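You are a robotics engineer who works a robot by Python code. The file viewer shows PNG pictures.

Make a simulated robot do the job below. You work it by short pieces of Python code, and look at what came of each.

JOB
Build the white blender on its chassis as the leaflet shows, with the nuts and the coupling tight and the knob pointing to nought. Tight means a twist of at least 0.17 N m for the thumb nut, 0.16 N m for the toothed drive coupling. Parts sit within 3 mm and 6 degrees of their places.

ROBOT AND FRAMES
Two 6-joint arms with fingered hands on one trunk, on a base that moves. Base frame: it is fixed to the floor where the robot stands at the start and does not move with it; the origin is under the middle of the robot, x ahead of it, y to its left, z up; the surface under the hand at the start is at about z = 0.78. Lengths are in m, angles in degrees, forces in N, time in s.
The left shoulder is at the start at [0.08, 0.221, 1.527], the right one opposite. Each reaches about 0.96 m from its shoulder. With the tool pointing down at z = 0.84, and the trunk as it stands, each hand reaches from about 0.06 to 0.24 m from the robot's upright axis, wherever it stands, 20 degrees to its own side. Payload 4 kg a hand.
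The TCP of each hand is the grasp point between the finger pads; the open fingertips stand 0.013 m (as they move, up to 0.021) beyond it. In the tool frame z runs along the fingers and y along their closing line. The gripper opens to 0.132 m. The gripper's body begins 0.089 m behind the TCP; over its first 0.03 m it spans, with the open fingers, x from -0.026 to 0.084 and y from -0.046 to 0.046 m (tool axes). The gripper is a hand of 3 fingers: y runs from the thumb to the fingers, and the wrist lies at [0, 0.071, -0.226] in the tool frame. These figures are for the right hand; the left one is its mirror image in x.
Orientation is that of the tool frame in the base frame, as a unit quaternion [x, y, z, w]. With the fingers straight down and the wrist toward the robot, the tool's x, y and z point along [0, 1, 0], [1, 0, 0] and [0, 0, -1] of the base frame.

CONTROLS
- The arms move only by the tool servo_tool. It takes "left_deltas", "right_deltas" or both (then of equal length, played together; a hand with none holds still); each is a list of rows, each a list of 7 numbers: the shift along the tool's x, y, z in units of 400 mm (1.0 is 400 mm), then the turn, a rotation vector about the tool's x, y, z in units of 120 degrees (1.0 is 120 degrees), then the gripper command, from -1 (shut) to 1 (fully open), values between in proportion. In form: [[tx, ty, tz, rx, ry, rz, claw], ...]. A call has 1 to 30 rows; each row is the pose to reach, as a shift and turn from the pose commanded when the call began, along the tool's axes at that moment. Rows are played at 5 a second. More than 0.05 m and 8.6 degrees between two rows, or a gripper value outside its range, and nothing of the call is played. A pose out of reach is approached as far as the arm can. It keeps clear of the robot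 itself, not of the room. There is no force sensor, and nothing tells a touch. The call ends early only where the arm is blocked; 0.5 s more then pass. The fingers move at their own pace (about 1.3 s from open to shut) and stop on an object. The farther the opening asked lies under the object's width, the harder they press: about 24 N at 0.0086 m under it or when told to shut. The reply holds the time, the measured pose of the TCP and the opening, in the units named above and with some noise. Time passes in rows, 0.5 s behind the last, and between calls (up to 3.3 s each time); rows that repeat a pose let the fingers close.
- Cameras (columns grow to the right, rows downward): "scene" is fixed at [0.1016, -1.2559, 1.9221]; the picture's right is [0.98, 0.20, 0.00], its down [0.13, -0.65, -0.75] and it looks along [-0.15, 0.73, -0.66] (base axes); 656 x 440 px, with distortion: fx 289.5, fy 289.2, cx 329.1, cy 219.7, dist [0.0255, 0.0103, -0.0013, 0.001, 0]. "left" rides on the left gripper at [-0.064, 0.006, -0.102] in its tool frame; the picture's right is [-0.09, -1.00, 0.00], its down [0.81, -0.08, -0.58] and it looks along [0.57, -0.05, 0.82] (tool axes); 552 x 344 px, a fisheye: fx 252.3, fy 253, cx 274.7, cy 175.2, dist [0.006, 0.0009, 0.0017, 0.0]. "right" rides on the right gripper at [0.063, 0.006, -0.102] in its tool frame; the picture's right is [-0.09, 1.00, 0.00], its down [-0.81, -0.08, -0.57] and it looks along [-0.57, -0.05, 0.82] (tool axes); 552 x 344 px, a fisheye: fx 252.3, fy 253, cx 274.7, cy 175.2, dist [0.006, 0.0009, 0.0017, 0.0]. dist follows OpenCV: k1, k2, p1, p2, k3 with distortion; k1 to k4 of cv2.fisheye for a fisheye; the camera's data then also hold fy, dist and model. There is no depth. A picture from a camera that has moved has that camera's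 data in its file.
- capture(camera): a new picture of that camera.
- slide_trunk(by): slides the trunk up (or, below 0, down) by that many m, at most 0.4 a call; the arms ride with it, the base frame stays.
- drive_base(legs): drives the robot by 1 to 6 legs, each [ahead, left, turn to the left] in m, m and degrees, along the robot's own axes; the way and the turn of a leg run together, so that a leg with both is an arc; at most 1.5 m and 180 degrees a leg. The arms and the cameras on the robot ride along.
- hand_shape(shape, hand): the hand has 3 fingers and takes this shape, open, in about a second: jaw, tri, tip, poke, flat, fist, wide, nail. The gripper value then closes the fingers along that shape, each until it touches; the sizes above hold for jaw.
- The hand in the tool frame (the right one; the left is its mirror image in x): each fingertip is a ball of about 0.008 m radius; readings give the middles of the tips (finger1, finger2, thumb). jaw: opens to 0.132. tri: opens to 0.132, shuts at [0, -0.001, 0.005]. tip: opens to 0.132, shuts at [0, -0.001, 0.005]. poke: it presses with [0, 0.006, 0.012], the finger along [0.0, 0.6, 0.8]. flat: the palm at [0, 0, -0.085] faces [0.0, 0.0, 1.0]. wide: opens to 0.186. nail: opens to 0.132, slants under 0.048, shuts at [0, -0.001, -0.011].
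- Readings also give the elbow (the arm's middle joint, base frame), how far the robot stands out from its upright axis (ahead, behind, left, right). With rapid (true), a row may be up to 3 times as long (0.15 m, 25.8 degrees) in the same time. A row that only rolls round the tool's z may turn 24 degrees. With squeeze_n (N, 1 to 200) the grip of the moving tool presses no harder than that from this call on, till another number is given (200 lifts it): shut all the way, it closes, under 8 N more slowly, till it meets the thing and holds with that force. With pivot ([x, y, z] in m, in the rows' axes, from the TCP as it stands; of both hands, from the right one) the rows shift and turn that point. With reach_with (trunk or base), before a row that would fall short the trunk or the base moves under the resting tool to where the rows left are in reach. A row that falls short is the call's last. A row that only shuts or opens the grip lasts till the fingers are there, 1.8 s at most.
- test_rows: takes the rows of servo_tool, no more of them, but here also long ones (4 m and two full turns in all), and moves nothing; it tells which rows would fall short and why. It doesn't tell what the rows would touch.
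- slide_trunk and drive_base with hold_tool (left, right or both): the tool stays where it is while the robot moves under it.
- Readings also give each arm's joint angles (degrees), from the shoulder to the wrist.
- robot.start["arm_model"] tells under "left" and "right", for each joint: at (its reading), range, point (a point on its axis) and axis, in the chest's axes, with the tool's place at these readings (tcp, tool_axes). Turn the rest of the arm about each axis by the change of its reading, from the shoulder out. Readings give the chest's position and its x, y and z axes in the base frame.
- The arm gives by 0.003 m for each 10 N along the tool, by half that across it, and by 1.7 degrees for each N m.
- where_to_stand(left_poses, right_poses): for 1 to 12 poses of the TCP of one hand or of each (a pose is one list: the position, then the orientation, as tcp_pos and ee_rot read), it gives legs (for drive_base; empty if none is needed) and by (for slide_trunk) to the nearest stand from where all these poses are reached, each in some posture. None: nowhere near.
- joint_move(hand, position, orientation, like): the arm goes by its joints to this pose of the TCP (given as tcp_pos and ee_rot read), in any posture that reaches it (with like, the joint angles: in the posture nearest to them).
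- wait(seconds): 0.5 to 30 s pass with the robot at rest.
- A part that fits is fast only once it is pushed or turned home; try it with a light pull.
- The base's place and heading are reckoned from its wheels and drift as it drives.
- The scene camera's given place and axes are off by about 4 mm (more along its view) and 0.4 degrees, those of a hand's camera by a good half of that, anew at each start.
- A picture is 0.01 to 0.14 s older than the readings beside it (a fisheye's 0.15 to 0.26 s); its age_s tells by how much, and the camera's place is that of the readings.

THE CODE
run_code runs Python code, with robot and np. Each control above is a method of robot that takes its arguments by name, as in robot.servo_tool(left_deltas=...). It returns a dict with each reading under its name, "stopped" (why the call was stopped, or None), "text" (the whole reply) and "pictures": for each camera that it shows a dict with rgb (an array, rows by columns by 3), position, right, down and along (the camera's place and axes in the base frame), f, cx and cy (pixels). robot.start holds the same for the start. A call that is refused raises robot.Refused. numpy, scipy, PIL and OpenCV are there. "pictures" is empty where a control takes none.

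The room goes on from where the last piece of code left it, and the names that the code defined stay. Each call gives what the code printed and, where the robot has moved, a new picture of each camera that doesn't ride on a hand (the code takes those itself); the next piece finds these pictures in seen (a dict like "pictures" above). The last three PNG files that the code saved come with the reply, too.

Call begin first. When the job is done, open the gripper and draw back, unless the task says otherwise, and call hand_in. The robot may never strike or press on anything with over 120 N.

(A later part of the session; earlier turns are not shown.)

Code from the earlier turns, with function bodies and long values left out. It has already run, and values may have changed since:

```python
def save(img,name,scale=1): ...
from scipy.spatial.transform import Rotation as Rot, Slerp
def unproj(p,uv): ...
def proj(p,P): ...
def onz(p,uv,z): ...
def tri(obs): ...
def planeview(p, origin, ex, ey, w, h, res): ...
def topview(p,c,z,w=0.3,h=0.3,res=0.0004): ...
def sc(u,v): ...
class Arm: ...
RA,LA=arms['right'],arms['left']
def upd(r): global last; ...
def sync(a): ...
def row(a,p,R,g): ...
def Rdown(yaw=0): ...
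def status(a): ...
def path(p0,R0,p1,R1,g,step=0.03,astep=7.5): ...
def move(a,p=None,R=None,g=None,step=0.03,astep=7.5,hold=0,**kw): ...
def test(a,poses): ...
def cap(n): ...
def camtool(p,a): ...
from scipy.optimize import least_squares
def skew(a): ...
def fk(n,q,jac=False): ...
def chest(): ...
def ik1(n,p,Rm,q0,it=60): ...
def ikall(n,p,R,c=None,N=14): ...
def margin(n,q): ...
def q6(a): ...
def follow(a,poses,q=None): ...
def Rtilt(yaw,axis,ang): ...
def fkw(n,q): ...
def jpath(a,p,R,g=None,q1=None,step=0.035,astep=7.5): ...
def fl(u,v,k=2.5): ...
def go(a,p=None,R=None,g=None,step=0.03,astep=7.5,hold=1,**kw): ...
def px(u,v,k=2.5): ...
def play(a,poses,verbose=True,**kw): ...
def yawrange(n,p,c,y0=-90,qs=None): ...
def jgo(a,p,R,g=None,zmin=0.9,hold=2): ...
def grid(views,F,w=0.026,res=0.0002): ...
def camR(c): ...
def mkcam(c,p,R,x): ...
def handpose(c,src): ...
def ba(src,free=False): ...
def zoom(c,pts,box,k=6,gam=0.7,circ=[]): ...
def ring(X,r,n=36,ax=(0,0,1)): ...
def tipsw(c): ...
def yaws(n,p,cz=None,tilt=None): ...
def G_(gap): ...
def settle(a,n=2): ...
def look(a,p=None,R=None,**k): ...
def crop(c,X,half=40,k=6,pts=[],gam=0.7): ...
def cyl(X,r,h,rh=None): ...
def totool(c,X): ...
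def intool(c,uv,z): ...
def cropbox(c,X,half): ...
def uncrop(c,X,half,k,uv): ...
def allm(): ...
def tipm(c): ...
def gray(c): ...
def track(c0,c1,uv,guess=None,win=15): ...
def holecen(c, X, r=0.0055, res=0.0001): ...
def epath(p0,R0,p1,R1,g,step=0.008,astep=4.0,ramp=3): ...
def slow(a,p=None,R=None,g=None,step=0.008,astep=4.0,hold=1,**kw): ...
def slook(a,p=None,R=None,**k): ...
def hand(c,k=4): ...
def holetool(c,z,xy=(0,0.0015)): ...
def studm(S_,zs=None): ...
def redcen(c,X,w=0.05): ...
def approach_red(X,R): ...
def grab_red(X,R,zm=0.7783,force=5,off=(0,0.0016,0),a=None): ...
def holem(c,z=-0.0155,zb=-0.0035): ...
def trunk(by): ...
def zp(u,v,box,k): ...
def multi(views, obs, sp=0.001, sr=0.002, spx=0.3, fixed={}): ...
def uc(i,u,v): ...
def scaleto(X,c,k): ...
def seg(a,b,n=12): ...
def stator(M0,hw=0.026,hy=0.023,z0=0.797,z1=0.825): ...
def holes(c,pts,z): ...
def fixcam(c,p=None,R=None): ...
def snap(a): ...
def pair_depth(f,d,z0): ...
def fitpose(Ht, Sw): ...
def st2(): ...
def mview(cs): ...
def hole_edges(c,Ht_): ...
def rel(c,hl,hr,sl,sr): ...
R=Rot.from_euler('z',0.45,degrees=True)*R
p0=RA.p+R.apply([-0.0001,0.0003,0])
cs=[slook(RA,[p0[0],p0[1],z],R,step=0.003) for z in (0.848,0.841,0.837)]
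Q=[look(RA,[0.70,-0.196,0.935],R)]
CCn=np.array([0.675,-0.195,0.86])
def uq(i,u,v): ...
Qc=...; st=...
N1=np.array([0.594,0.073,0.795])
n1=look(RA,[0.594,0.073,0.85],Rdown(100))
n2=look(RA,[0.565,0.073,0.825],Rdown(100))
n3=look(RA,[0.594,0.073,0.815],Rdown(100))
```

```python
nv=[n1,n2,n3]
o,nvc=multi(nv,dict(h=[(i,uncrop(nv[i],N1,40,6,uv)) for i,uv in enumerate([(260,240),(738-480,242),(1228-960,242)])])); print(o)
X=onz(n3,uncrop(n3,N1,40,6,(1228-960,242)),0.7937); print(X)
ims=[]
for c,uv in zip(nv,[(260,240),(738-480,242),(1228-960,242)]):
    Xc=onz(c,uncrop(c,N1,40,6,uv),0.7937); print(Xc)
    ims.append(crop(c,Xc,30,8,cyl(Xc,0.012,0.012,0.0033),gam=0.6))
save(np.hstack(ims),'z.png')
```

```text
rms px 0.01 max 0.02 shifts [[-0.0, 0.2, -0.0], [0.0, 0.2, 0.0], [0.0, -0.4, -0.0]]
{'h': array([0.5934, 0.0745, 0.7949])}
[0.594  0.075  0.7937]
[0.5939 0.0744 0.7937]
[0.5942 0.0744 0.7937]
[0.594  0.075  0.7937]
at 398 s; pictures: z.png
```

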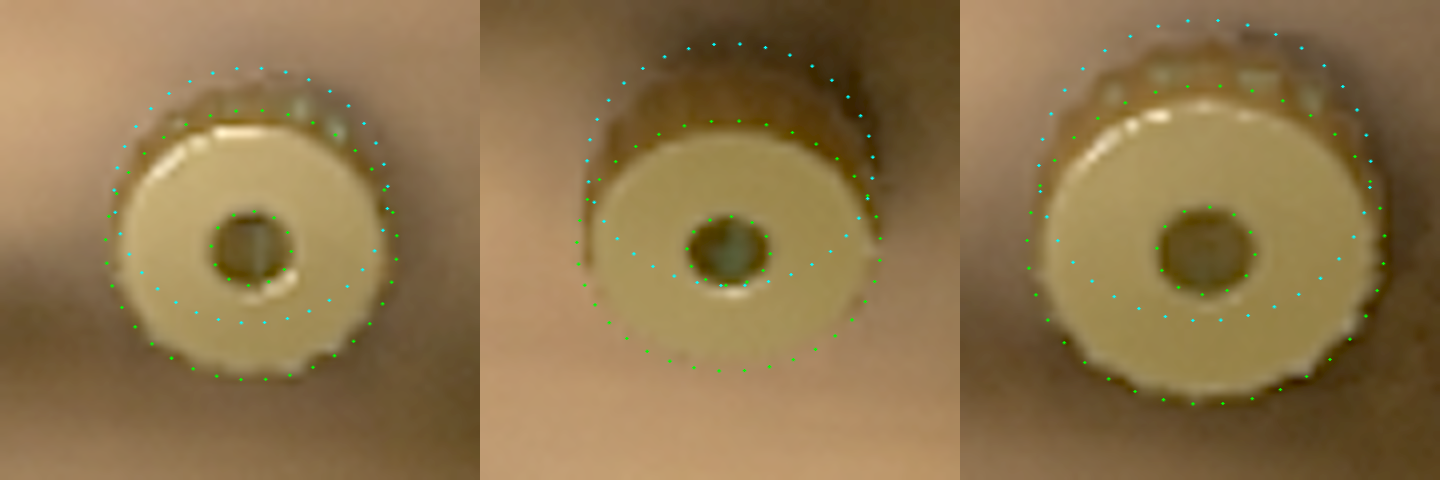

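```python
R=Rdown(92)
go(RA,[0.585,0.085,0.91],R)
r=robot.hand_shape(shape='nail',hand='right'); upd(r); RA.g=1.0
play(RA,[(RA.p,RA.R,G_(0.035))]*3)
X=np.array([0.594,0.0746,0.7940]); tcp=X-R.apply([0,0.0016,0])
c=look(RA,[tcp[0],tcp[1],0.797],step=0.015)
X,rh=holecen(c,X); print(X,rh)
save(zoom(c,cyl(X,0.0117,0.009,0.0033),(60,40,500,300),2.5,0.7),'z.png')
```

```text
right t=399.5 pos=[0.5892 0.0876 0.9089] err(mm)=[ 4.2  2.6 -1.1] roterr=[-0.2 -0.1  0.3] gap=0.0498 q=[-41.6, 7.0, 0.0, 76.4, -31.8, -108.6, -53.9]
right t=402.9 pos=[0.5892 0.0875 0.9086] err(mm)=[ 4.2  2.5 -1.4] roterr=[-0.2 -0.1  0.3] gap=0.0344 q=[-41.6, 7.1, 0.0, 76.3, -31.8, -108.6, -54.0]
right t=405.2 pos=[0.5967 0.0749 0.7954] err(mm)=[ 2.6  1.9 -1.6] roterr=[-0.3 -0.  -0.2] gap=0.0344 q=[-39.4, 17.2, 0.0, 41.1, -30.8, -86.3, -42.3]
[0.5965 0.0747 0.794 ] 0.003529455681431103
at 405 s; pictures: scene, z.png
```

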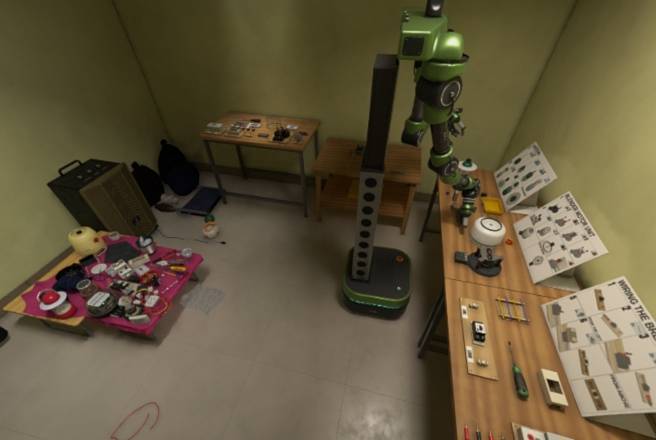

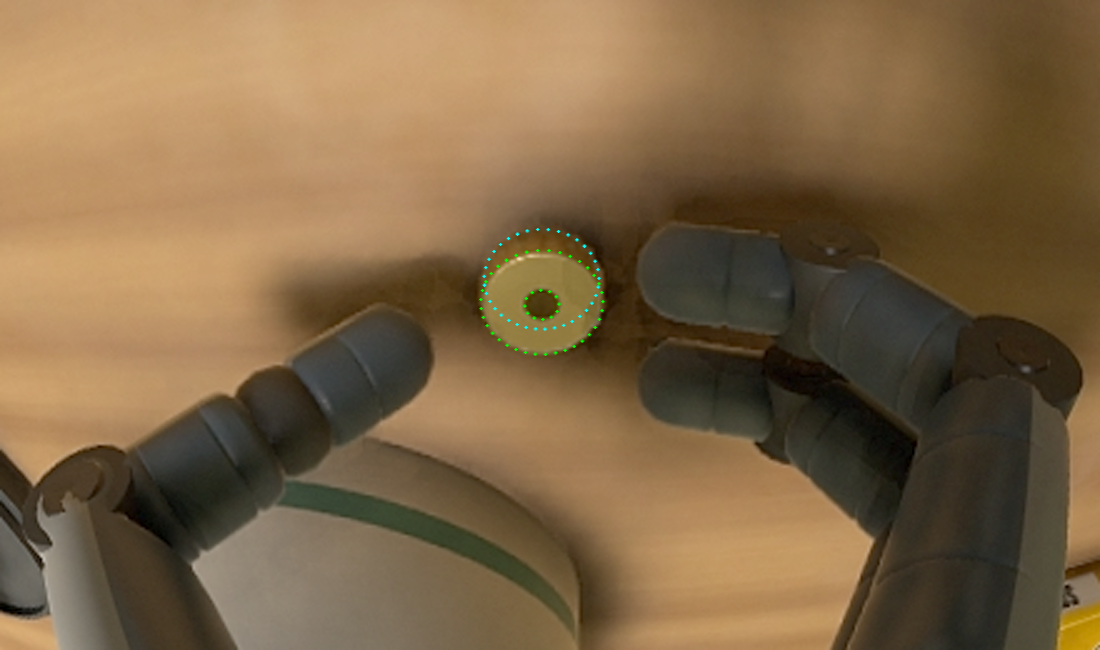

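```python
X=np.array([0.5955,0.0747,0.794])
cs=grab_red(X,R); print(holetool(cs[-1],-0.0155))
save(np.hstack([zoom(c,[],(225,120,335,230),4,0.55) for c in cs]),'z.png')
```

```text
right t=406.9 pos=[0.6013 0.0752 0.7838] err(mm)=[ 5.7  2.1 -1. ] roterr=[-0.3 -0.  -0.2] gap=0.0344 q=[-39.3, 20.4, 0.0, 33.6, -31.1, -82.5, -40.2]
right t=408.4 pos=[0.5995 0.0756 0.7793] err(mm)=[ 3.9  2.5 -1.2] roterr=[-0.3 -0.  -0.2] gap=0.0344 q=[-39.3, 22.1, 0.0, 29.7, -31.3, -80.6, -39.0]
right t=409.3 pos=[0.6001 0.0754 0.7778] err(mm)=[ 4.5  2.3 -1.4] roterr=[-0.3 -0.  -0.2] gap=0.0344 q=[-39.3, 22.4, 0.0, 28.8, -31.4, -80.2, -38.8]
right t=411.1 pos=[0.6    0.0752 0.7774] err(mm)=[ 4.4  2.1 -1.8] roterr=[-0.3 -0.  -0.2] gap=0.0151 q=[-39.2, 22.4, 0.0, 28.8, -31.3, -80.1, -38.7]
[[ 0.0124  0.0167 -0.0111]
 [-0.0126  0.0124 -0.0113]
 [-0.0003 -0.0163 -0.0125]]
right t=413.6 pos=[0.6008 0.0732 0.7905] err(mm)=[ 5.2  0.1 -0.7] roterr=[-0.3 -0.  -0.2] gap=0.0145 q=[-39.3, 18.7, 0.0, 37.8, -31.0, -84.7, -41.5]
(array([ 0.0016,  0.0023, -0.0155]), np.float64(0.003500704306507784))
at 414 s; pictures: scene, z.png
```

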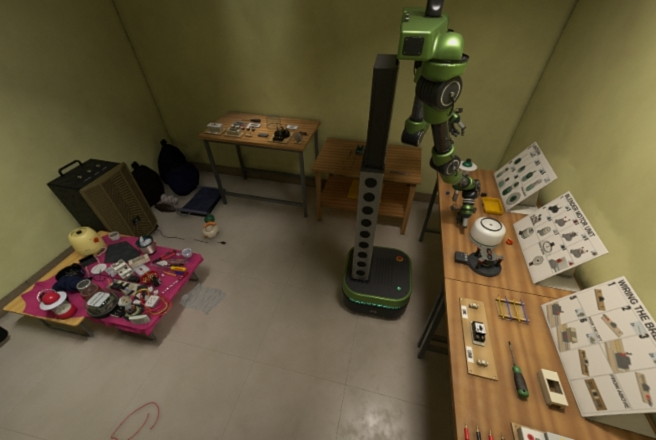

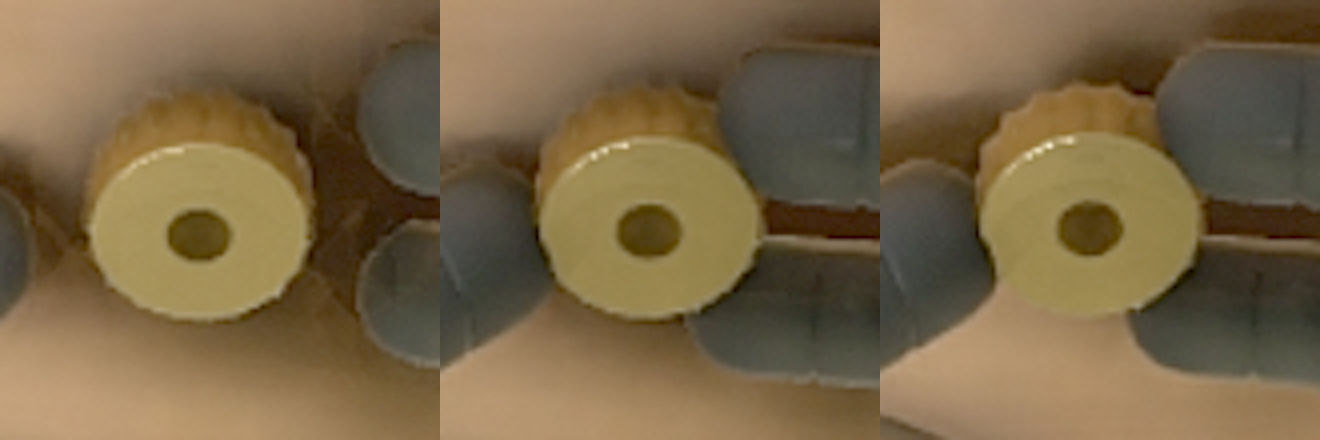

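```python
slow(RA,[0.585,0.075,0.86])
slow(RA,[0.585,0.0,0.925],Rdown(110))
slow(RA,[0.66,-0.15,0.935],Rdown(125))
R=Rdown(135); c=snap(RA); H=holetool(c,-0.0155)[0]; print(H)
Sx=np.array([0.7293,-0.2011,0.8779]); ZP=0.8605
def studm(S_): return [(ring(S_,0.002,12),(0,255,0)),(ring([S_[0],S_[1],ZP],0.003,16),(0,255,255))]
tcp=Sx-R.apply([H[0],H[1],0])
slow(RA,[tcp[0],tcp[1],0.93],R)
c1=slook(RA,[tcp[0],tcp[1],0.905])
c2=slook(RA,[tcp[0],tcp[1],0.885],step=0.004)
save(np.hstack([zoom(c,studm(Sx)+holem(c),(230,60,330,210),6,0.6) for c in (c1,c2)]),'z.png')
```

```text
right t=416.2 pos=[0.5885 0.0762 0.8595] err(mm)=[ 3.5  1.2 -0.5] roterr=[-0.3 -0.  -0.2] gap=0.0147 q=[-40.4, 8.9, 0.0, 65.1, -30.8, -100.2, -49.5]
right t=419.6 pos=[0.5887 0.0016 0.9223] err(mm)=[ 3.7  1.6 -2.7] roterr=[-0.2  0.1 -0.1] gap=0.0147 q=[-32.8, -4.4, 0.0, 91.7, -39.2, -96.4, -78.3]
right t=425.4 pos=[ 0.6653 -0.147   0.9342] err(mm)=[ 5.3  3.  -0.8] roterr=[-0.4 -0.1 -0.1] gap=0.0141 q=[-5.3, -4.0, 0.0, 93.2, -36.8, -70.8, -112.8]
[ 0.0013  0.0015 -0.0155]
right t=428.3 pos=[ 0.7361 -0.1975  0.9307] err(mm)=[4.8 3.8 0.7] roterr=[-0.1 -0.4 -0.1] gap=0.0141 q=[3.9, 5.2, 0.0, 82.1, -30.0, -58.5, -129.2]
right t=430.0 pos=[ 0.7358 -0.198   0.9066] err(mm)=[4.5 3.3 1.6] roterr=[-0.2 -0.3 -0.1] gap=0.0141 q=[3.9, 6.1, 0.0, 76.9, -31.5, -54.7, -126.6]
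right t=432.3 pos=[ 0.7355 -0.1995  0.8842] err(mm)=[ 4.2  1.8 -0.8] roterr=[-0.1 -0.4 -0.1] gap=0.0135 q=[4.0, 6.9, 0.0, 72.2, -32.9, -51.4, -124.1]
hole [ 0.0013  0.002  -0.0155]
hole [ 0.0012  0.0024 -0.0155]
at 432 s; pictures: scene, z.png
```

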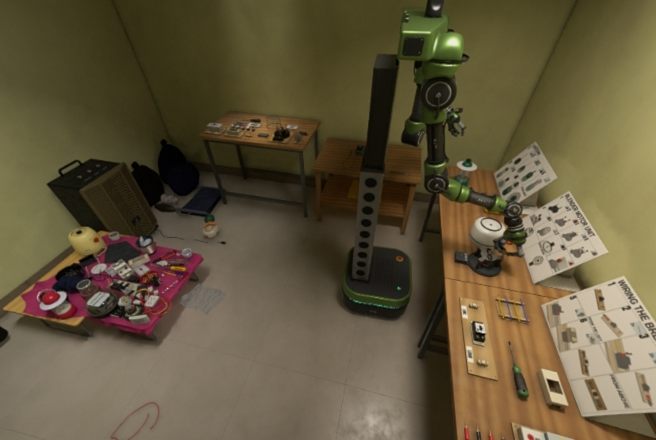

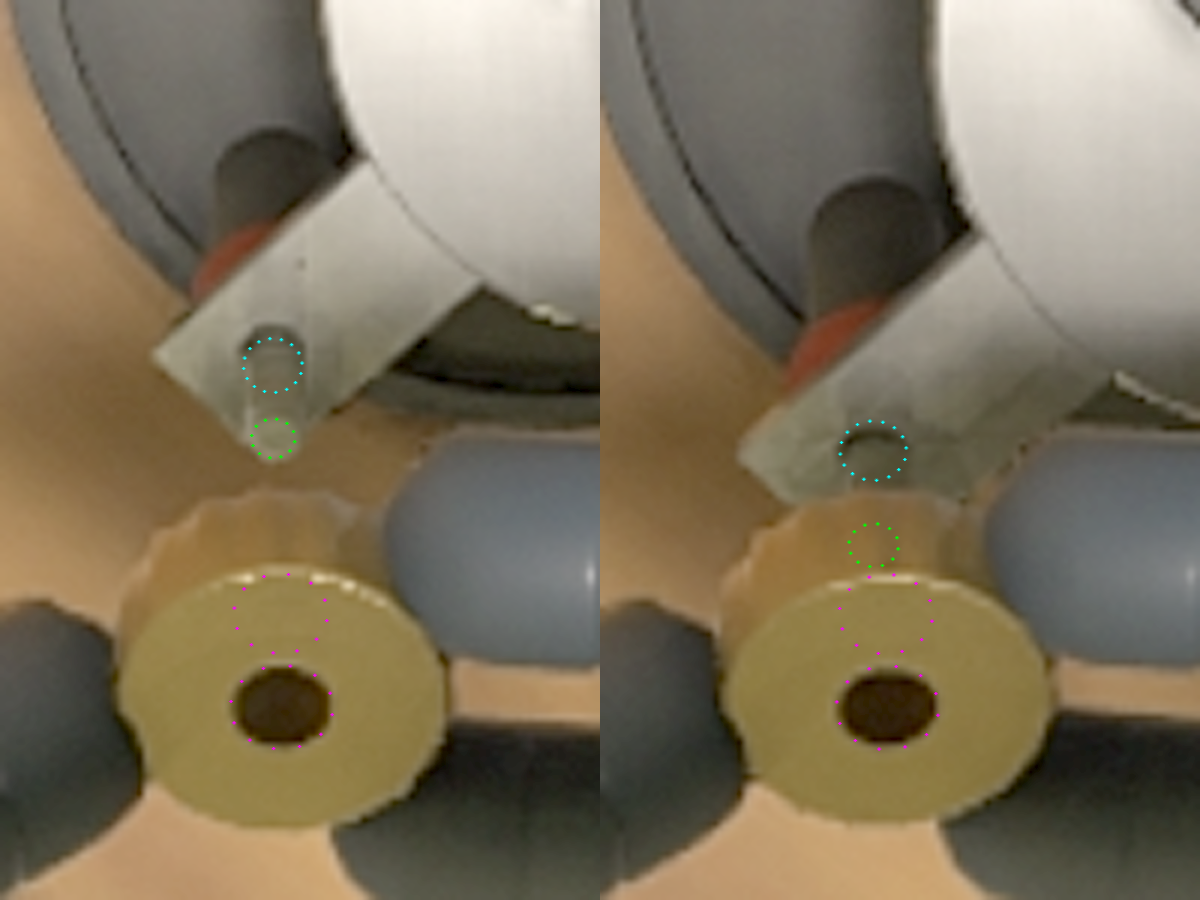

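```python
def nutm(c,H,tx=0,ty=0,h=0.0115,r=0.0115):
    ax=np.array([np.tan(np.radians(ty)),np.tan(np.radians(tx)),1.0]); ax/=np.linalg.norm(ax)
    W=lambda p:c['cp']+c['cR'].apply(p); aw=c['cR'].apply(ax)
    return [(ring(W(H),r-0.0005,40,aw),(0,255,0)),(ring(W(H+ax*h),r,40,aw),(0,255,255)),(ring(W(H),0.0033,12,aw),(255,0,255))]
c=snap(RA); H=holetool(c,-0.0155)[0]; print(H,RA.tips)
save(np.hstack([zoom(cs[1],nutm(cs[1],holetool(cs[1],-0.0155)[0]),(238,130,318,210),6,0.6),zoom(c,nutm(c,H),(238,130,318,210),6,0.6),zoom(c,nutm(c,H,-5),(238,130,318,210),6,0.6)]),'z.png')
```

```text
[ 0.0013  0.0024 -0.0155] [[ 0.012   0.0172 -0.0102]
 [-0.012   0.0127 -0.0094]
 [-0.0002 -0.0154 -0.0113]]
at 432 s; pictures: z.png
```

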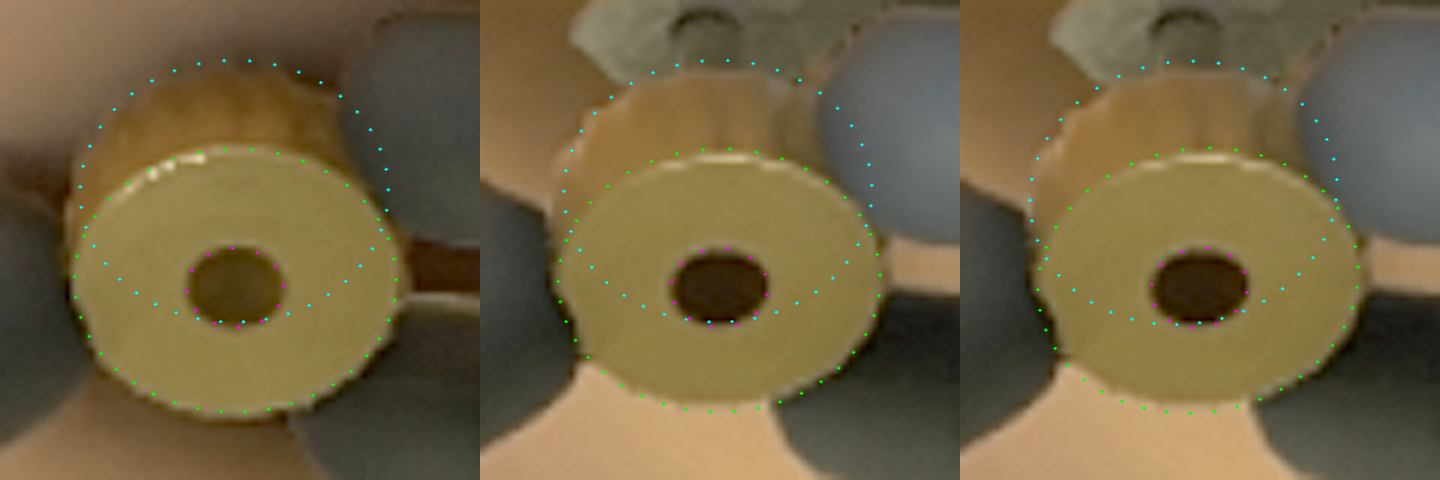

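```python
from scipy.ndimage import map_coordinates, gaussian_filter
def edgefit(c,model,x0,free,iters=4,reach=2.5,prior=None,verbose=True):
    # model(x) -> list of (points Nx3 in world, closed curve in order, mask N)
    im=gaussian_filter(np.sqrt(c['rgb'].astype(float)),(0.6,0.6,0)); x=np.array(x0,float); free=np.array(free)
    ts=np.linspace(-reach,reach,41)
    for it in range(iters):
        T=[];Nn=[];Wt=[]
        for P,mk in model(x):
            uv=proj(c,P); tg=np.roll(uv,-1,0)-np.roll(uv,1,0); n=np.c_[tg[:,1],-tg[:,0]]; n/=np.linalg.norm(n,axis=1)[:,None]
            S_=uv[:,None]+ts[None,:,None]*n[:,None]
            def samp(S_): return np.stack([map_coordinates(im[...,k],[S_[...,1],S_[...,0]],order=3,mode='nearest') for k in range(3)],-1)
            g=np.linalg.norm(samp(S_+0.5*n[:,None])-samp(S_-0.5*n[:,None]),axis=-1)*np.exp(-0.5*(ts/(reach*1.2))**2)
            j=g.argmax(1); T.append((uv+ts[j][:,None]*n)[mk]); Nn.append(n[mk]); Wt.append(np.minimum(g.max(1),0.8)[mk])
        T=np.vstack(T);Nn=np.vstack(Nn);Wt=np.concatenate(Wt); Wt=Wt/Wt.max()
        def res(y):
            xx=x.copy(); xx[free]=y
            uv=np.vstack([proj(c,P)[mk] for P,mk in model(xx)])
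            r=((uv-T)*Nn).sum(1)*Wt
            return r if prior is None else np.r_[r,prior(xx)]
        s=least_squares(res,x[free],loss='soft_l1',f_scale=0.3); x[free]=s.x
        ts=ts*0.8; reach*=0.8
    if verbose: print('fit',np.round(x,2),'rms',np.round(np.sqrt(np.mean(s.fun**2)),2))
    return x
ANG=np.linspace(0,2*np.pi,48,endpoint=False)
def tring(c,ctr,ax,r):
    ax=np.array(ax,float)/np.linalg.norm(ax); u=np.array([1.,0,0]); u-=ax*(u@ax); u/=np.linalg.norm(u); v=np.cross(ax,u)
    return c['cp']+c['cR'].apply(np.array(ctr)+r*(np.cos(ANG)[:,None]*u+np.sin(ANG)[:,None]*v))
def nutaxis(x): 
    ax=np.array([np.tan(np.radians(x[3])),np.tan(np.radians(x[4])),1.0]); return ax/np.linalg.norm(ax)
def nutmodel(c):
    d=(np.degrees(ANG)+180)%360-180
    def m(x):
        # x: top centre mm (3), axis lean toward tool x, y (deg), top radius, hole radius, height, outer radius
        ctr=x[:3]/1e3; ax=nutaxis(x)
        return [(tring(c,ctr,ax,x[5]/1e3),np.ones(48,bool)),(tring(c,ctr,ax,x[6]/1e3),np.ones(48,bool)),(tring(c,ctr+ax*x[7]/1e3,ax,x[8]/1e3),(d>-75)&(d<20))]
    return m
def showfit(c,m,x,box=(238,130,318,210),k=6): return zoom(c,[(P[mk],(0,255,0)) for P,mk in m(x)],box,k,0.6)
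h0=holetool(cs[1],-0.0155)[0]*1e3
xt=edgefit(cs[1],nutmodel(cs[1]),[*h0,0,0,11.2,3.3,10.5,11.5],[0,1,5,6,7])
xn=xt.copy(); xn[:3]=H*1e3; xn[3]=5; xn[4]=-3
xn=edgefit(c,nutmodel(c),xn,[0,1,2,3,4])
save(np.hstack([showfit(cs[1],nutmodel(cs[1]),xt),showfit(c,nutmodel(c),xn)]),'z.png')
```

```text
fit [  1.25   2.18 -15.5    0.     0.    11.31   3.31   9.86  11.5 ] rms 0.27
fit [  1.11   2.45 -15.38   5.34  -0.78  11.31   3.31   9.86  11.5 ] rms 0.3
at 432 s; pictures: z.png
```

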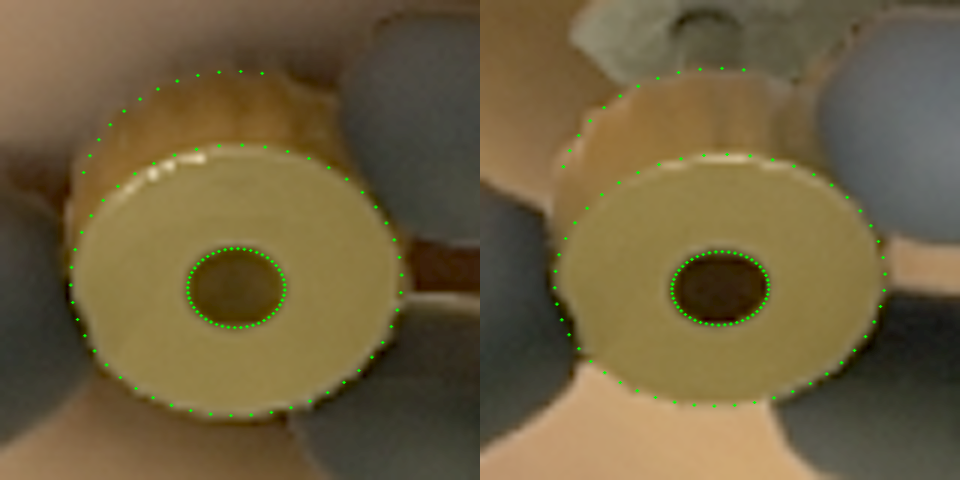

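```python
def level(ax):
    v=np.cross(ax,[0,0,1.]); s=np.linalg.norm(v); return Rot.from_rotvec(v/max(s,1e-9)*np.arcsin(s))
xn[4]=-2
ax=nutaxis(xn); Bt=xn[:3]/1e3+ax*0.0105; Lv=level(ax)
def nutpose(S_,yaw,zb,Bt,Lv):
    R=Rdown(yaw)*Lv; return np.array([S_[0],S_[1],zb])-R.apply(Bt),R
p,R=nutpose(Sx,135,0.8825,Bt,Lv)
c3=slook(RA,p,R,step=0.003)
xn=edgefit(c3,nutmodel(c3),xn,[0,1,2,3,4])
save(zoom(c3,studm(Sx)+[(P[mk],(0,255,0)) for P,mk in nutmodel(c3)(xn)]+[(ring([0.6753,-0.1953,ZP],0.035,90),(255,0,255))],(215,30,400,215),5,0.6),'z.png')
```

```text
right t=433.9 pos=[ 0.7357 -0.1974  0.8772] err(mm)=[ 3.2  3.3 -0.5] roterr=[-0.2 -0.2  0.1] gap=0.0141 q=[6.7, 6.2, 0.0, 72.1, -26.6, -47.3, -126.8]
fit [  0.91   2.36 -14.95   3.03   0.65  11.31   3.31   9.86  11.5 ] rms 0.31
at 434 s; pictures: scene, z.png
```

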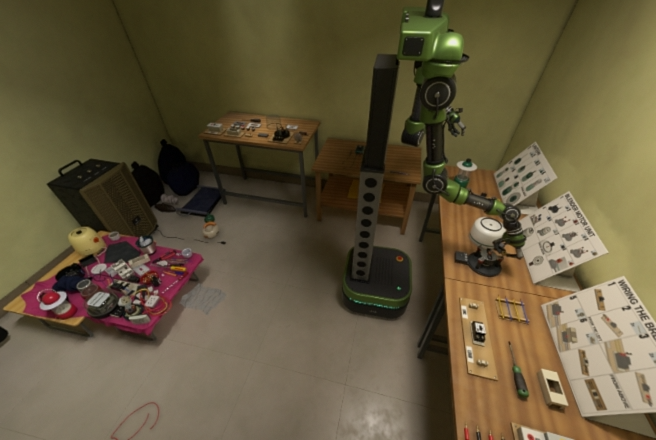

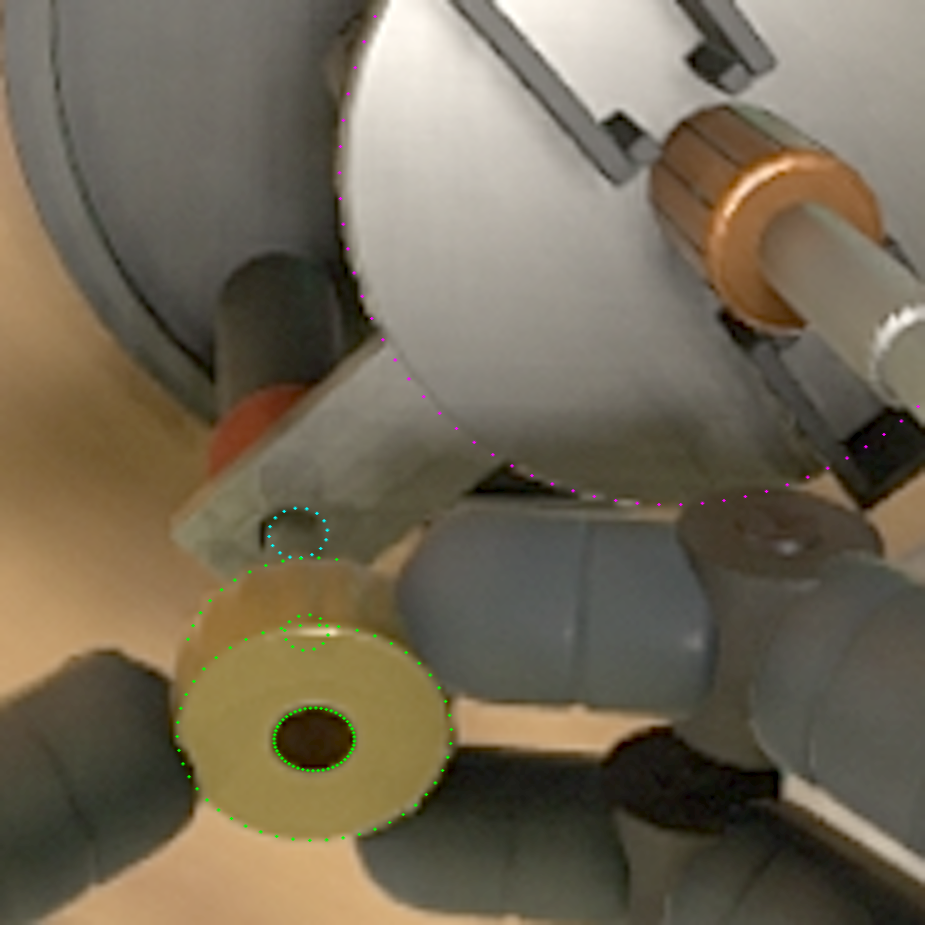

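```python
Sx=Sx+Rdown(135).apply([-0.0003,-0.0002,0])
cs=[]
for zb in (0.879,0.877,0.875,0.873):
    p,R=nutpose(Sx,135,zb,Bt,Lv); c=slook(RA,p,R,step=0.0015); cs.append(c)
    xn=edgefit(c,nutmodel(c),xn,[0,1,2,3,4]); print(RA.tips.tolist())
save(np.hstack([zoom(c,studm(Sx),(238,105,325,210),4,0.6) for c in cs]),'z.png')
```

```text
right t=435.4 pos=[ 0.7371 -0.1979  0.875 ] err(mm)=[4.3 2.7 0.8] roterr=[-0.2 -0.2  0.1] gap=0.0141 q=[6.7, 6.6, 0.0, 71.1, -26.9, -46.8, -126.3]
fit [  1.09   2.37 -15.2    3.35   0.52  11.31   3.31   9.86  11.5 ] rms 0.32
[[0.012, 0.0172, -0.0102], [-0.012, 0.0127, -0.0094], [-0.0002, -0.0154, -0.0113]]
right t=436.7 pos=[ 0.7379 -0.1967  0.8735] err(mm)=[5.1 3.9 1.3] roterr=[-0.2 -0.2  0.1] gap=0.0141 q=[6.7, 6.7, 0.0, 70.7, -27.0, -46.6, -126.2]
fit [  1.67   2.49 -16.36   0.38   0.26  11.31   3.31   9.86  11.5 ] rms 0.3
[[0.012, 0.0172, -0.0102], [-0.0126, 0.0125, -0.0113], [-0.0002, -0.0154, -0.0113]]
right t=438.0 pos=[ 0.7379 -0.1978  0.8709] err(mm)=[5.1 2.8 0.7] roterr=[-0.1 -0.1 -0. ] gap=0.0141 q=[6.8, 6.9, 0.0, 70.0, -27.2, -46.1, -125.9]
fit [  1.82   2.23 -15.64  -4.49   3.37  11.31   3.31   9.86  11.5 ] rms 0.34
[[0.012, 0.0172, -0.0102], [-0.0126, 0.0125, -0.0113], [-0.0002, -0.0154, -0.0113]]
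right t=439.4 pos=[ 0.737  -0.1975  0.8696] err(mm)=[4.2 3.1 1.4] roterr=[-0.2 -0.2  0.1] gap=0.0142 q=[6.8, 6.9, 0.0, 69.8, -27.3, -45.9, -125.8]
fit [  2.06   2.22 -15.94  -6.32   4.16  11.31   3.31   9.86  11.5 ] rms 0.38
[[0.012, 0.0172, -0.0102], [-0.0126, 0.0125, -0.0113], [-0.0002, -0.0154, -0.0113]]
at 439 s; pictures: scene, z.png
```

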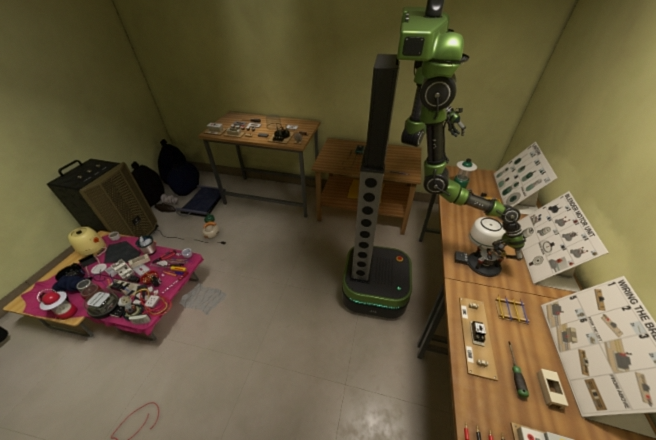

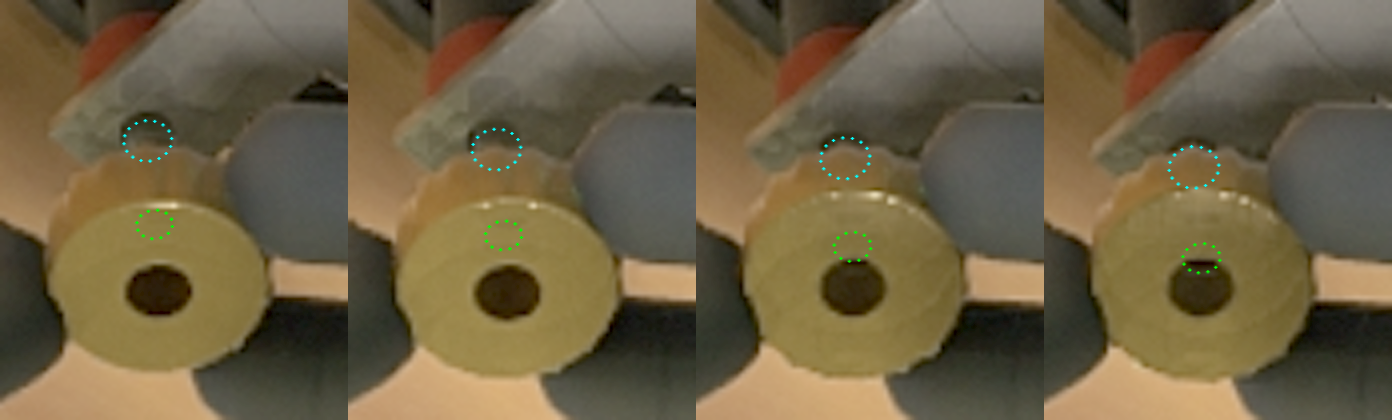

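```python
cs=[]
for dx in (-0.001,-0.001):
    Sx=Sx+Rdown(135).apply([dx,-0.0003,0])
    p,R=nutpose(Sx,135,0.8735,Bt,Lv); c=slook(RA,p,R,step=0.0007); cs.append(c)
    xn=edgefit(c,nutmodel(c),xn,[0,1,2,3,4]); print(RA.tips.tolist())
save(np.hstack([zoom(c,studm(Sx)+[(ring([0.6753,-0.1953,ZP],0.035,90),(255,0,255))],(225,75,345,215),5,0.6) for c in cs]),'z.png')
```

```text
right t=440.7 pos=[ 0.7372 -0.1971  0.8695] err(mm)=[3.5 3.  0.8] roterr=[-0.2 -0.2  0.1] gap=0.0142 q=[6.7, 6.9, 0.0, 69.7, -27.4, -45.9, -125.7]
fit [  1.48   2.02 -15.85  -3.47   3.29  11.31   3.31   9.86  11.5 ] rms 0.32
[[0.012, 0.0172, -0.0102], [-0.0126, 0.0125, -0.0113], [-0.0002, -0.0154, -0.0113]]
right t=442.1 pos=[ 0.7397 -0.1964  0.8696] err(mm)=[5.1 3.2 0.9] roterr=[-0.2 -0.  -0. ] gap=0.0145 q=[6.5, 7.2, 0.0, 69.2, -27.5, -45.8, -125.4]
fit [  1.23   2.11 -15.4    0.77   2.29  11.31   3.31   9.86  11.5 ] rms 0.29
[[0.012, 0.0172, -0.0102], [-0.0121, 0.0119, -0.0098], [-0.0002, -0.0154, -0.0113]]
at 442 s; pictures: scene, z.png
```

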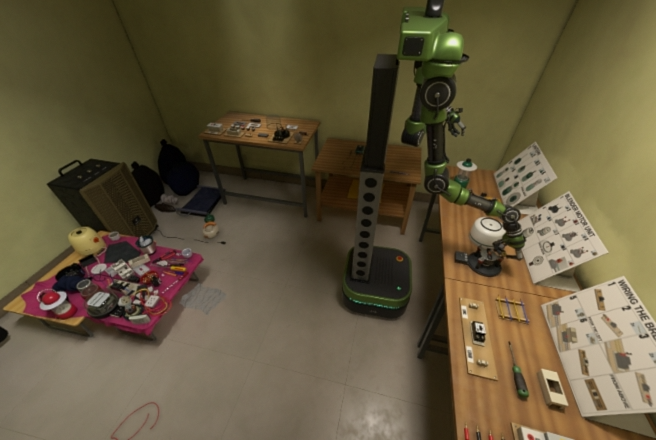

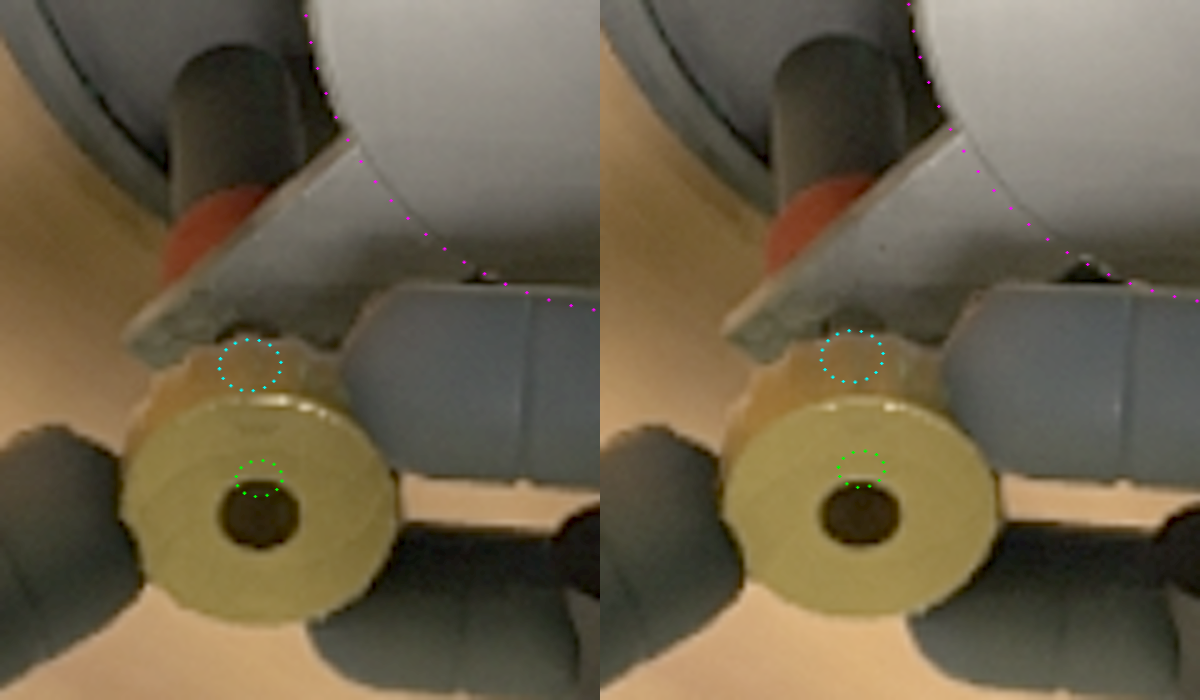

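```python
def arc(S_,y0,y1,z0,z1,Bt,Lv,g,astep=6,ramp=2):
    L=abs(y1-y0)/astep; n=1
    while True:
        w=np.minimum(1,np.minimum(np.arange(1,n+1),np.arange(n,0,-1))/ramp)
        if w.sum()>=L: break
        n+=1
    f=np.cumsum(w)/w.sum()
    return [(*nutpose(S_,y0+(y1-y0)*k,z0+(z1-z0)*k,Bt,Lv),g) for k in f]
cs=[]
y=135
for y1 in (100,65,30):
    ps=arc(Sx,y,y1,0.8735,0.8735,Bt,Lv,-1,astep=4); f=follow(RA,ps); print(f)
    if f[0]!='ok': break
    play(RA,ps+[ps[-1]]*2); y=y1; c=snap(RA); cs.append(c)
    xn=edgefit(c,nutmodel(c),xn,[0,1,2,3,4]); print(RA.tips.tolist())
save(np.hstack([zoom(c,studm(Sx)+[(ring([0.6753,-0.1953,ZP],0.035,90),(255,0,255))],(225,75,345,215),4,0.6) for c in cs]),'z.png')
```

```text
('ok', np.float64(48.8), array([  3.,  12.,  63., -40., -66., -87.]))
right t=444.6 pos=[ 0.7386 -0.1987  0.8687] err(mm)=[ 4.3  2.8 -0. ] roterr=[-0.2 -0.1  0.1] gap=0.0135 q=[2.7, 11.5, 0.0, 63.8, -39.9, -66.5, -87.1]
fit [  1.56   1.94 -15.32   1.47   1.79  11.31   3.31   9.86  11.5 ] rms 0.31
[[0.012, 0.0172, -0.0102], [-0.0121, 0.0119, -0.0098], [-0.0004, -0.0163, -0.0117]]
('ok', np.float64(29.2), array([  2.,  19.,  53., -37., -86., -57.]))
right t=447.1 pos=[ 0.737  -0.1997  0.8694] err(mm)=[4.  3.2 0.7] roterr=[0. 0. 0.] gap=0.0143 q=[1.8, 18.8, 0.0, 53.6, -36.5, -86.0, -57.6]
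fit [  1.67   1.89 -15.44   1.31   0.48  11.31   3.31   9.86  11.5 ] rms 0.32
[[0.012, 0.0172, -0.0102], [-0.0116, 0.0119, -0.0113], [-0.0004, -0.0163, -0.0117]]
('ok', np.float64(17.6), array([  4.,  27.,  40., -24., -97., -28.]))
right t=449.7 pos=[ 0.7358 -0.2011  0.8686] err(mm)=[ 4.7  2.1 -0.1] roterr=[-0.3  0.2  0. ] gap=0.0138 q=[3.5, 27.6, 0.0, 39.2, -23.9, -97.4, -28.0]
fit [  1.83   1.83 -15.21  -1.14   0.96  11.31   3.31   9.86  11.5 ] rms 0.32
[[0.012, 0.0172, -0.0102], [-0.0116, 0.0119, -0.0113], [-0.0002, -0.0161, -0.0113]]
at 450 s; pictures: scene, z.png
```

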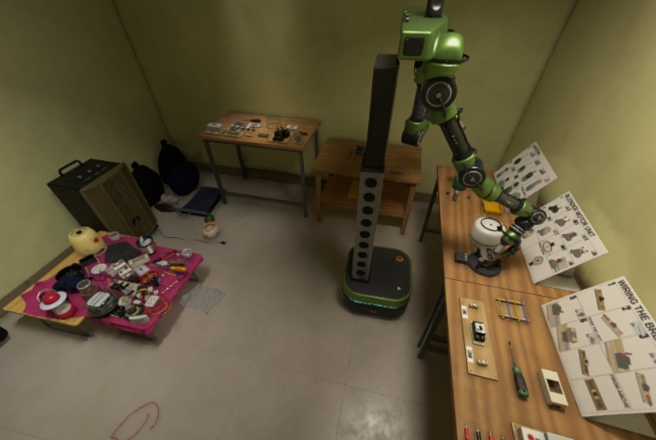

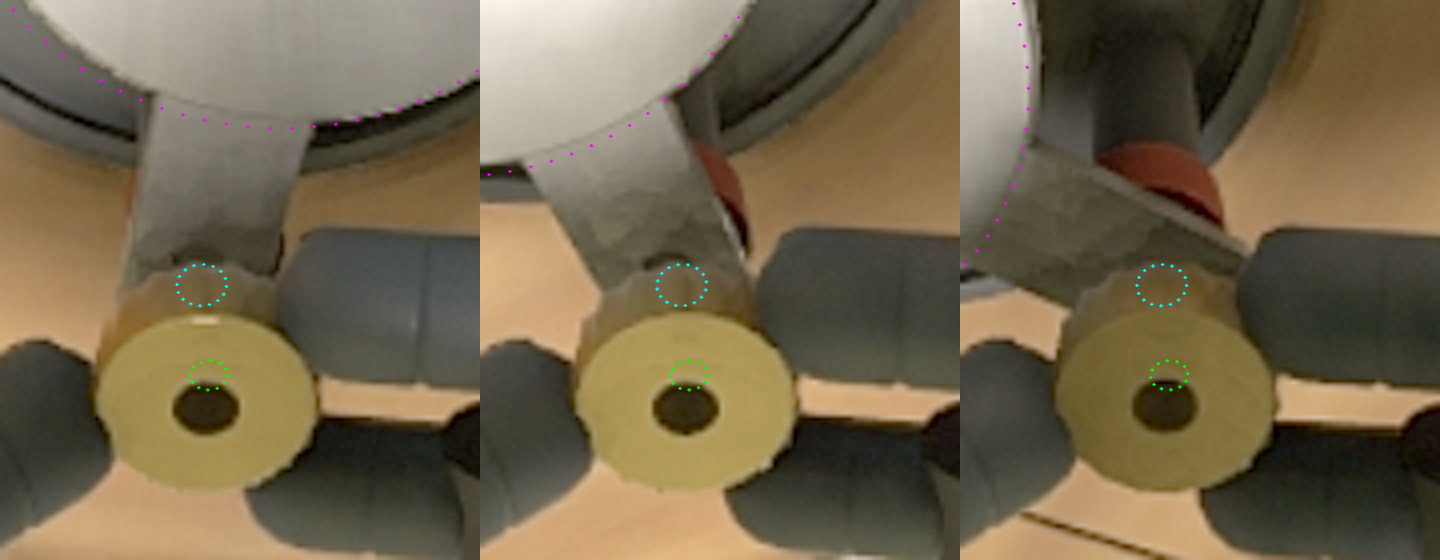

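```python
cs=[]
for zb in (0.872,0.8705):
    p,R=nutpose(Sx,30,zb,Bt,Lv); c=slook(RA,p,R,step=0.001); cs.append(c)
    xn=edgefit(c,nutmodel(c),xn,[0,1,2,3,4]); print(RA.tips.tolist())
save(np.hstack([zoom(c,studm(Sx)+[(ring([0.6753,-0.1953,ZP],0.035,90),(255,0,255))],(225,75,345,215),4,0.6) for c in cs]),'z.png')
```

```text
right t=451.2 pos=[ 0.7357 -0.2007  0.8683] err(mm)=[4.6 2.5 1.1] roterr=[-0.2  0.   0. ] gap=0.0133 q=[3.5, 27.6, 0.0, 39.2, -23.9, -97.3, -27.9]
fit [  1.57   2.34 -15.06  -1.95  -2.44  11.31   3.31   9.86  11.5 ] rms 0.3
[[0.012, 0.0172, -0.0102], [-0.0116, 0.0119, -0.0113], [-0.0002, -0.0161, -0.0113]]
right t=452.5 pos=[ 0.7355 -0.201   0.8657] err(mm)=[ 4.4  2.2 -0. ] roterr=[-0.2  0.   0. ] gap=0.0145 q=[3.5, 28.1, 0.0, 38.0, -23.9, -96.6, -27.7]
fit [  1.72   1.77 -15.86  -0.92  -0.94  11.31   3.31   9.86  11.5 ] rms 0.31
[[0.0121, 0.0166, -0.0114], [-0.012, 0.0114, -0.011], [-0.0002, -0.0161, -0.0113]]
at 453 s; pictures: scene, z.png
```

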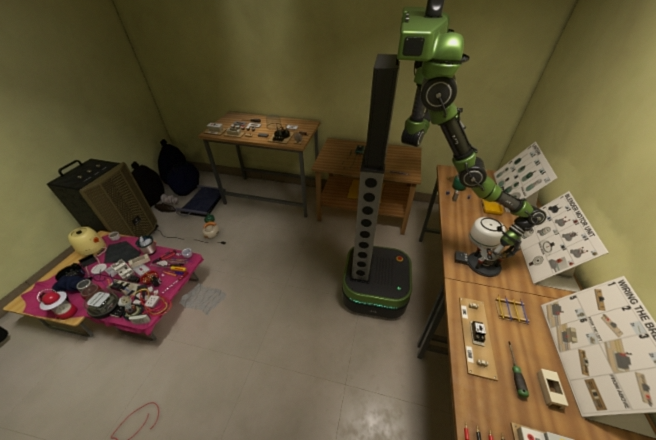

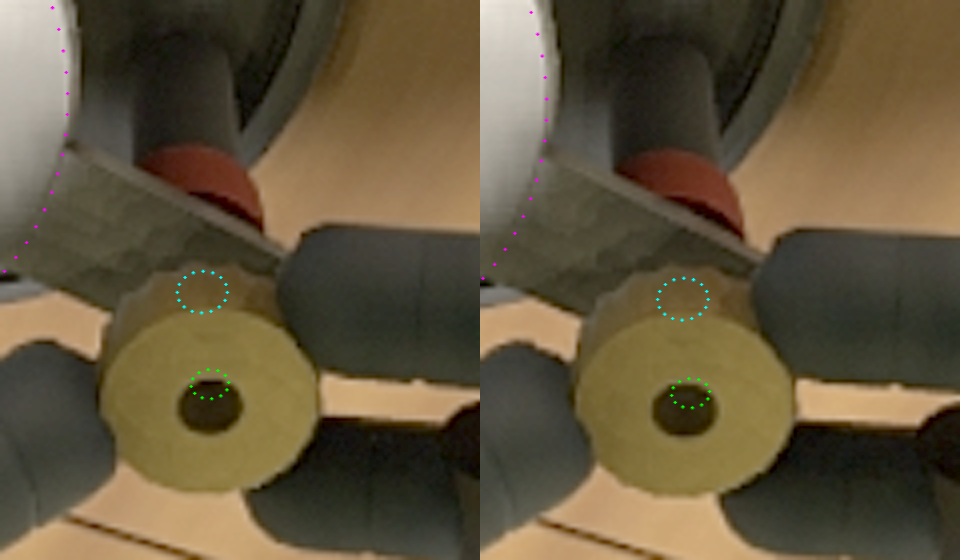

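```python
p,R=nutpose(Sx,30,0.873,Bt,Lv); slow(RA,p,R,step=0.001)
play(RA,[(RA.p,RA.R,G_(0.018))]*2+[(RA.p,RA.R,G_(0.034))]*3); settle(RA); ca=snap(RA)
slow(RA,RA.p+[0,0,0.03],step=0.006)
v1=look(RA,[0.72,-0.21,0.93],Rdown(50))
v2=look(RA,[0.665,-0.24,0.935],Rdown(90))
v3=look(RA,[0.72,-0.2,0.93],Rdown(130))
NV=[ca,v1,v2,v3]; Nx=np.array([0.7295,-0.2011,0.88])
save(np.hstack([crop(c,Nx,30,6,gam=0.6) for c in NV]),'z.png')
```

```text
right t=453.8 pos=[ 0.7367 -0.2014  0.8672] err(mm)=[ 5.6  1.8 -1. ] roterr=[-0.2  0.   0. ] gap=0.014 q=[3.5, 27.7, 0.0, 39.1, -23.9, -97.2, -27.9]
right t=455.6 pos=[ 0.7368 -0.2013  0.8675] err(mm)=[ 5.7  1.9 -0.7] roterr=[-0.2  0.   0. ] gap=0.034 q=[3.5, 27.7, 0.0, 39.0, -23.9, -97.2, -27.9]
right t=458.0 pos=[ 0.7369 -0.2007  0.8977] err(mm)=[ 5.8  2.5 -0.5] roterr=[-0.2  0.   0. ] gap=0.034 q=[3.4, 24.2, 0.0, 50.3, -24.5, -104.3, -31.1]
right t=459.3 pos=[ 0.7248 -0.2079  0.9284] err(mm)=[ 4.8  2.1 -1.6] roterr=[-0.3  0.1 -0.2] gap=0.034 q=[3.8, 20.0, 0.0, 62.1, -32.6, -105.9, -55.7]
right t=461.5 pos=[ 0.668  -0.2373  0.9368] err(mm)=[3.  2.7 1.8] roterr=[-0.5 -0.3  0.1] gap=0.034 q=[6.5, 2.9, 0.0, 85.8, -40.2, -84.7, -93.9]
right t=463.6 pos=[ 0.7262 -0.1976  0.9294] err(mm)=[ 6.2  2.4 -0.6] roterr=[-0.4 -0.3  0.1] gap=0.034 q=[3.1, 4.3, 0.0, 83.3, -32.7, -61.7, -123.8]
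at 464 s; pictures: scene, z.png
```

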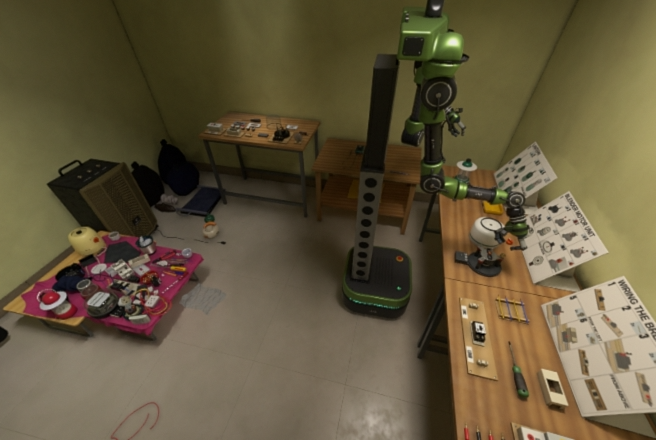

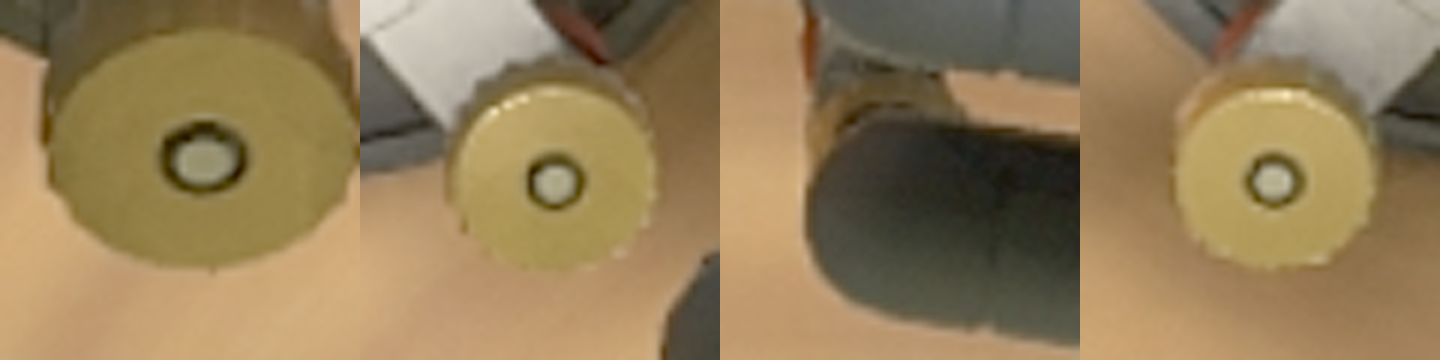

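```python
for c,uv in ((v1,(555-360,181)),(v3,(1275-1080,181)),(ca,(203,160))): print(onz(c,uncrop(c,Nx,30,6,uv),0.878))
r=robot.hand_shape(shape='jaw',hand='right'); upd(r); RA.g=1.0
play(RA,[(RA.p,RA.R,G_(0.03))]*3)
Sx=np.array([0.7297,-0.1998,0.878]); I_=Rot.identity(); BJ=np.array([0,0.0018,0.0048])
p,R=nutpose(Sx,135,0.895,BJ,I_); go(RA,p,R)
p,R=nutpose(Sx,135,0.8735,BJ,I_); c=slook(RA,p,R,step=0.005)
save(zoom(c,[(ring(Sx,0.0115),(0,255,0))]+tipm(c),(190,60,400,230),5,0.6),'z.png')
```

```text
[ 0.7306 -0.2003  0.878 ]
[ 0.7292 -0.1999  0.878 ]
[ 0.7303 -0.1999  0.878 ]
right t=467.3 pos=[ 0.7261 -0.1976  0.9294] err(mm)=[ 6.1  2.4 -0.6] roterr=[-0.4 -0.3  0.2] gap=0.0299 q=[3.1, 4.2, 0.0, 83.3, -32.7, -61.6, -123.9]
right t=468.4 pos=[ 0.7342 -0.1966  0.8997] err(mm)=[ 3.2  4.5 -0.1] roterr=[-0.5  0.  -0.1] gap=0.0295 q=[3.6, 6.3, 0.0, 75.6, -32.3, -54.3, -125.7]
right t=470.2 pos=[ 0.7353 -0.1997  0.8767] err(mm)=[ 4.3  1.4 -1.6] roterr=[-0.5  0.  -0.1] gap=0.0295 q=[3.7, 7.5, 0.0, 70.3, -34.0, -50.7, -122.9]
at 470 s; pictures: scene, z.png
```

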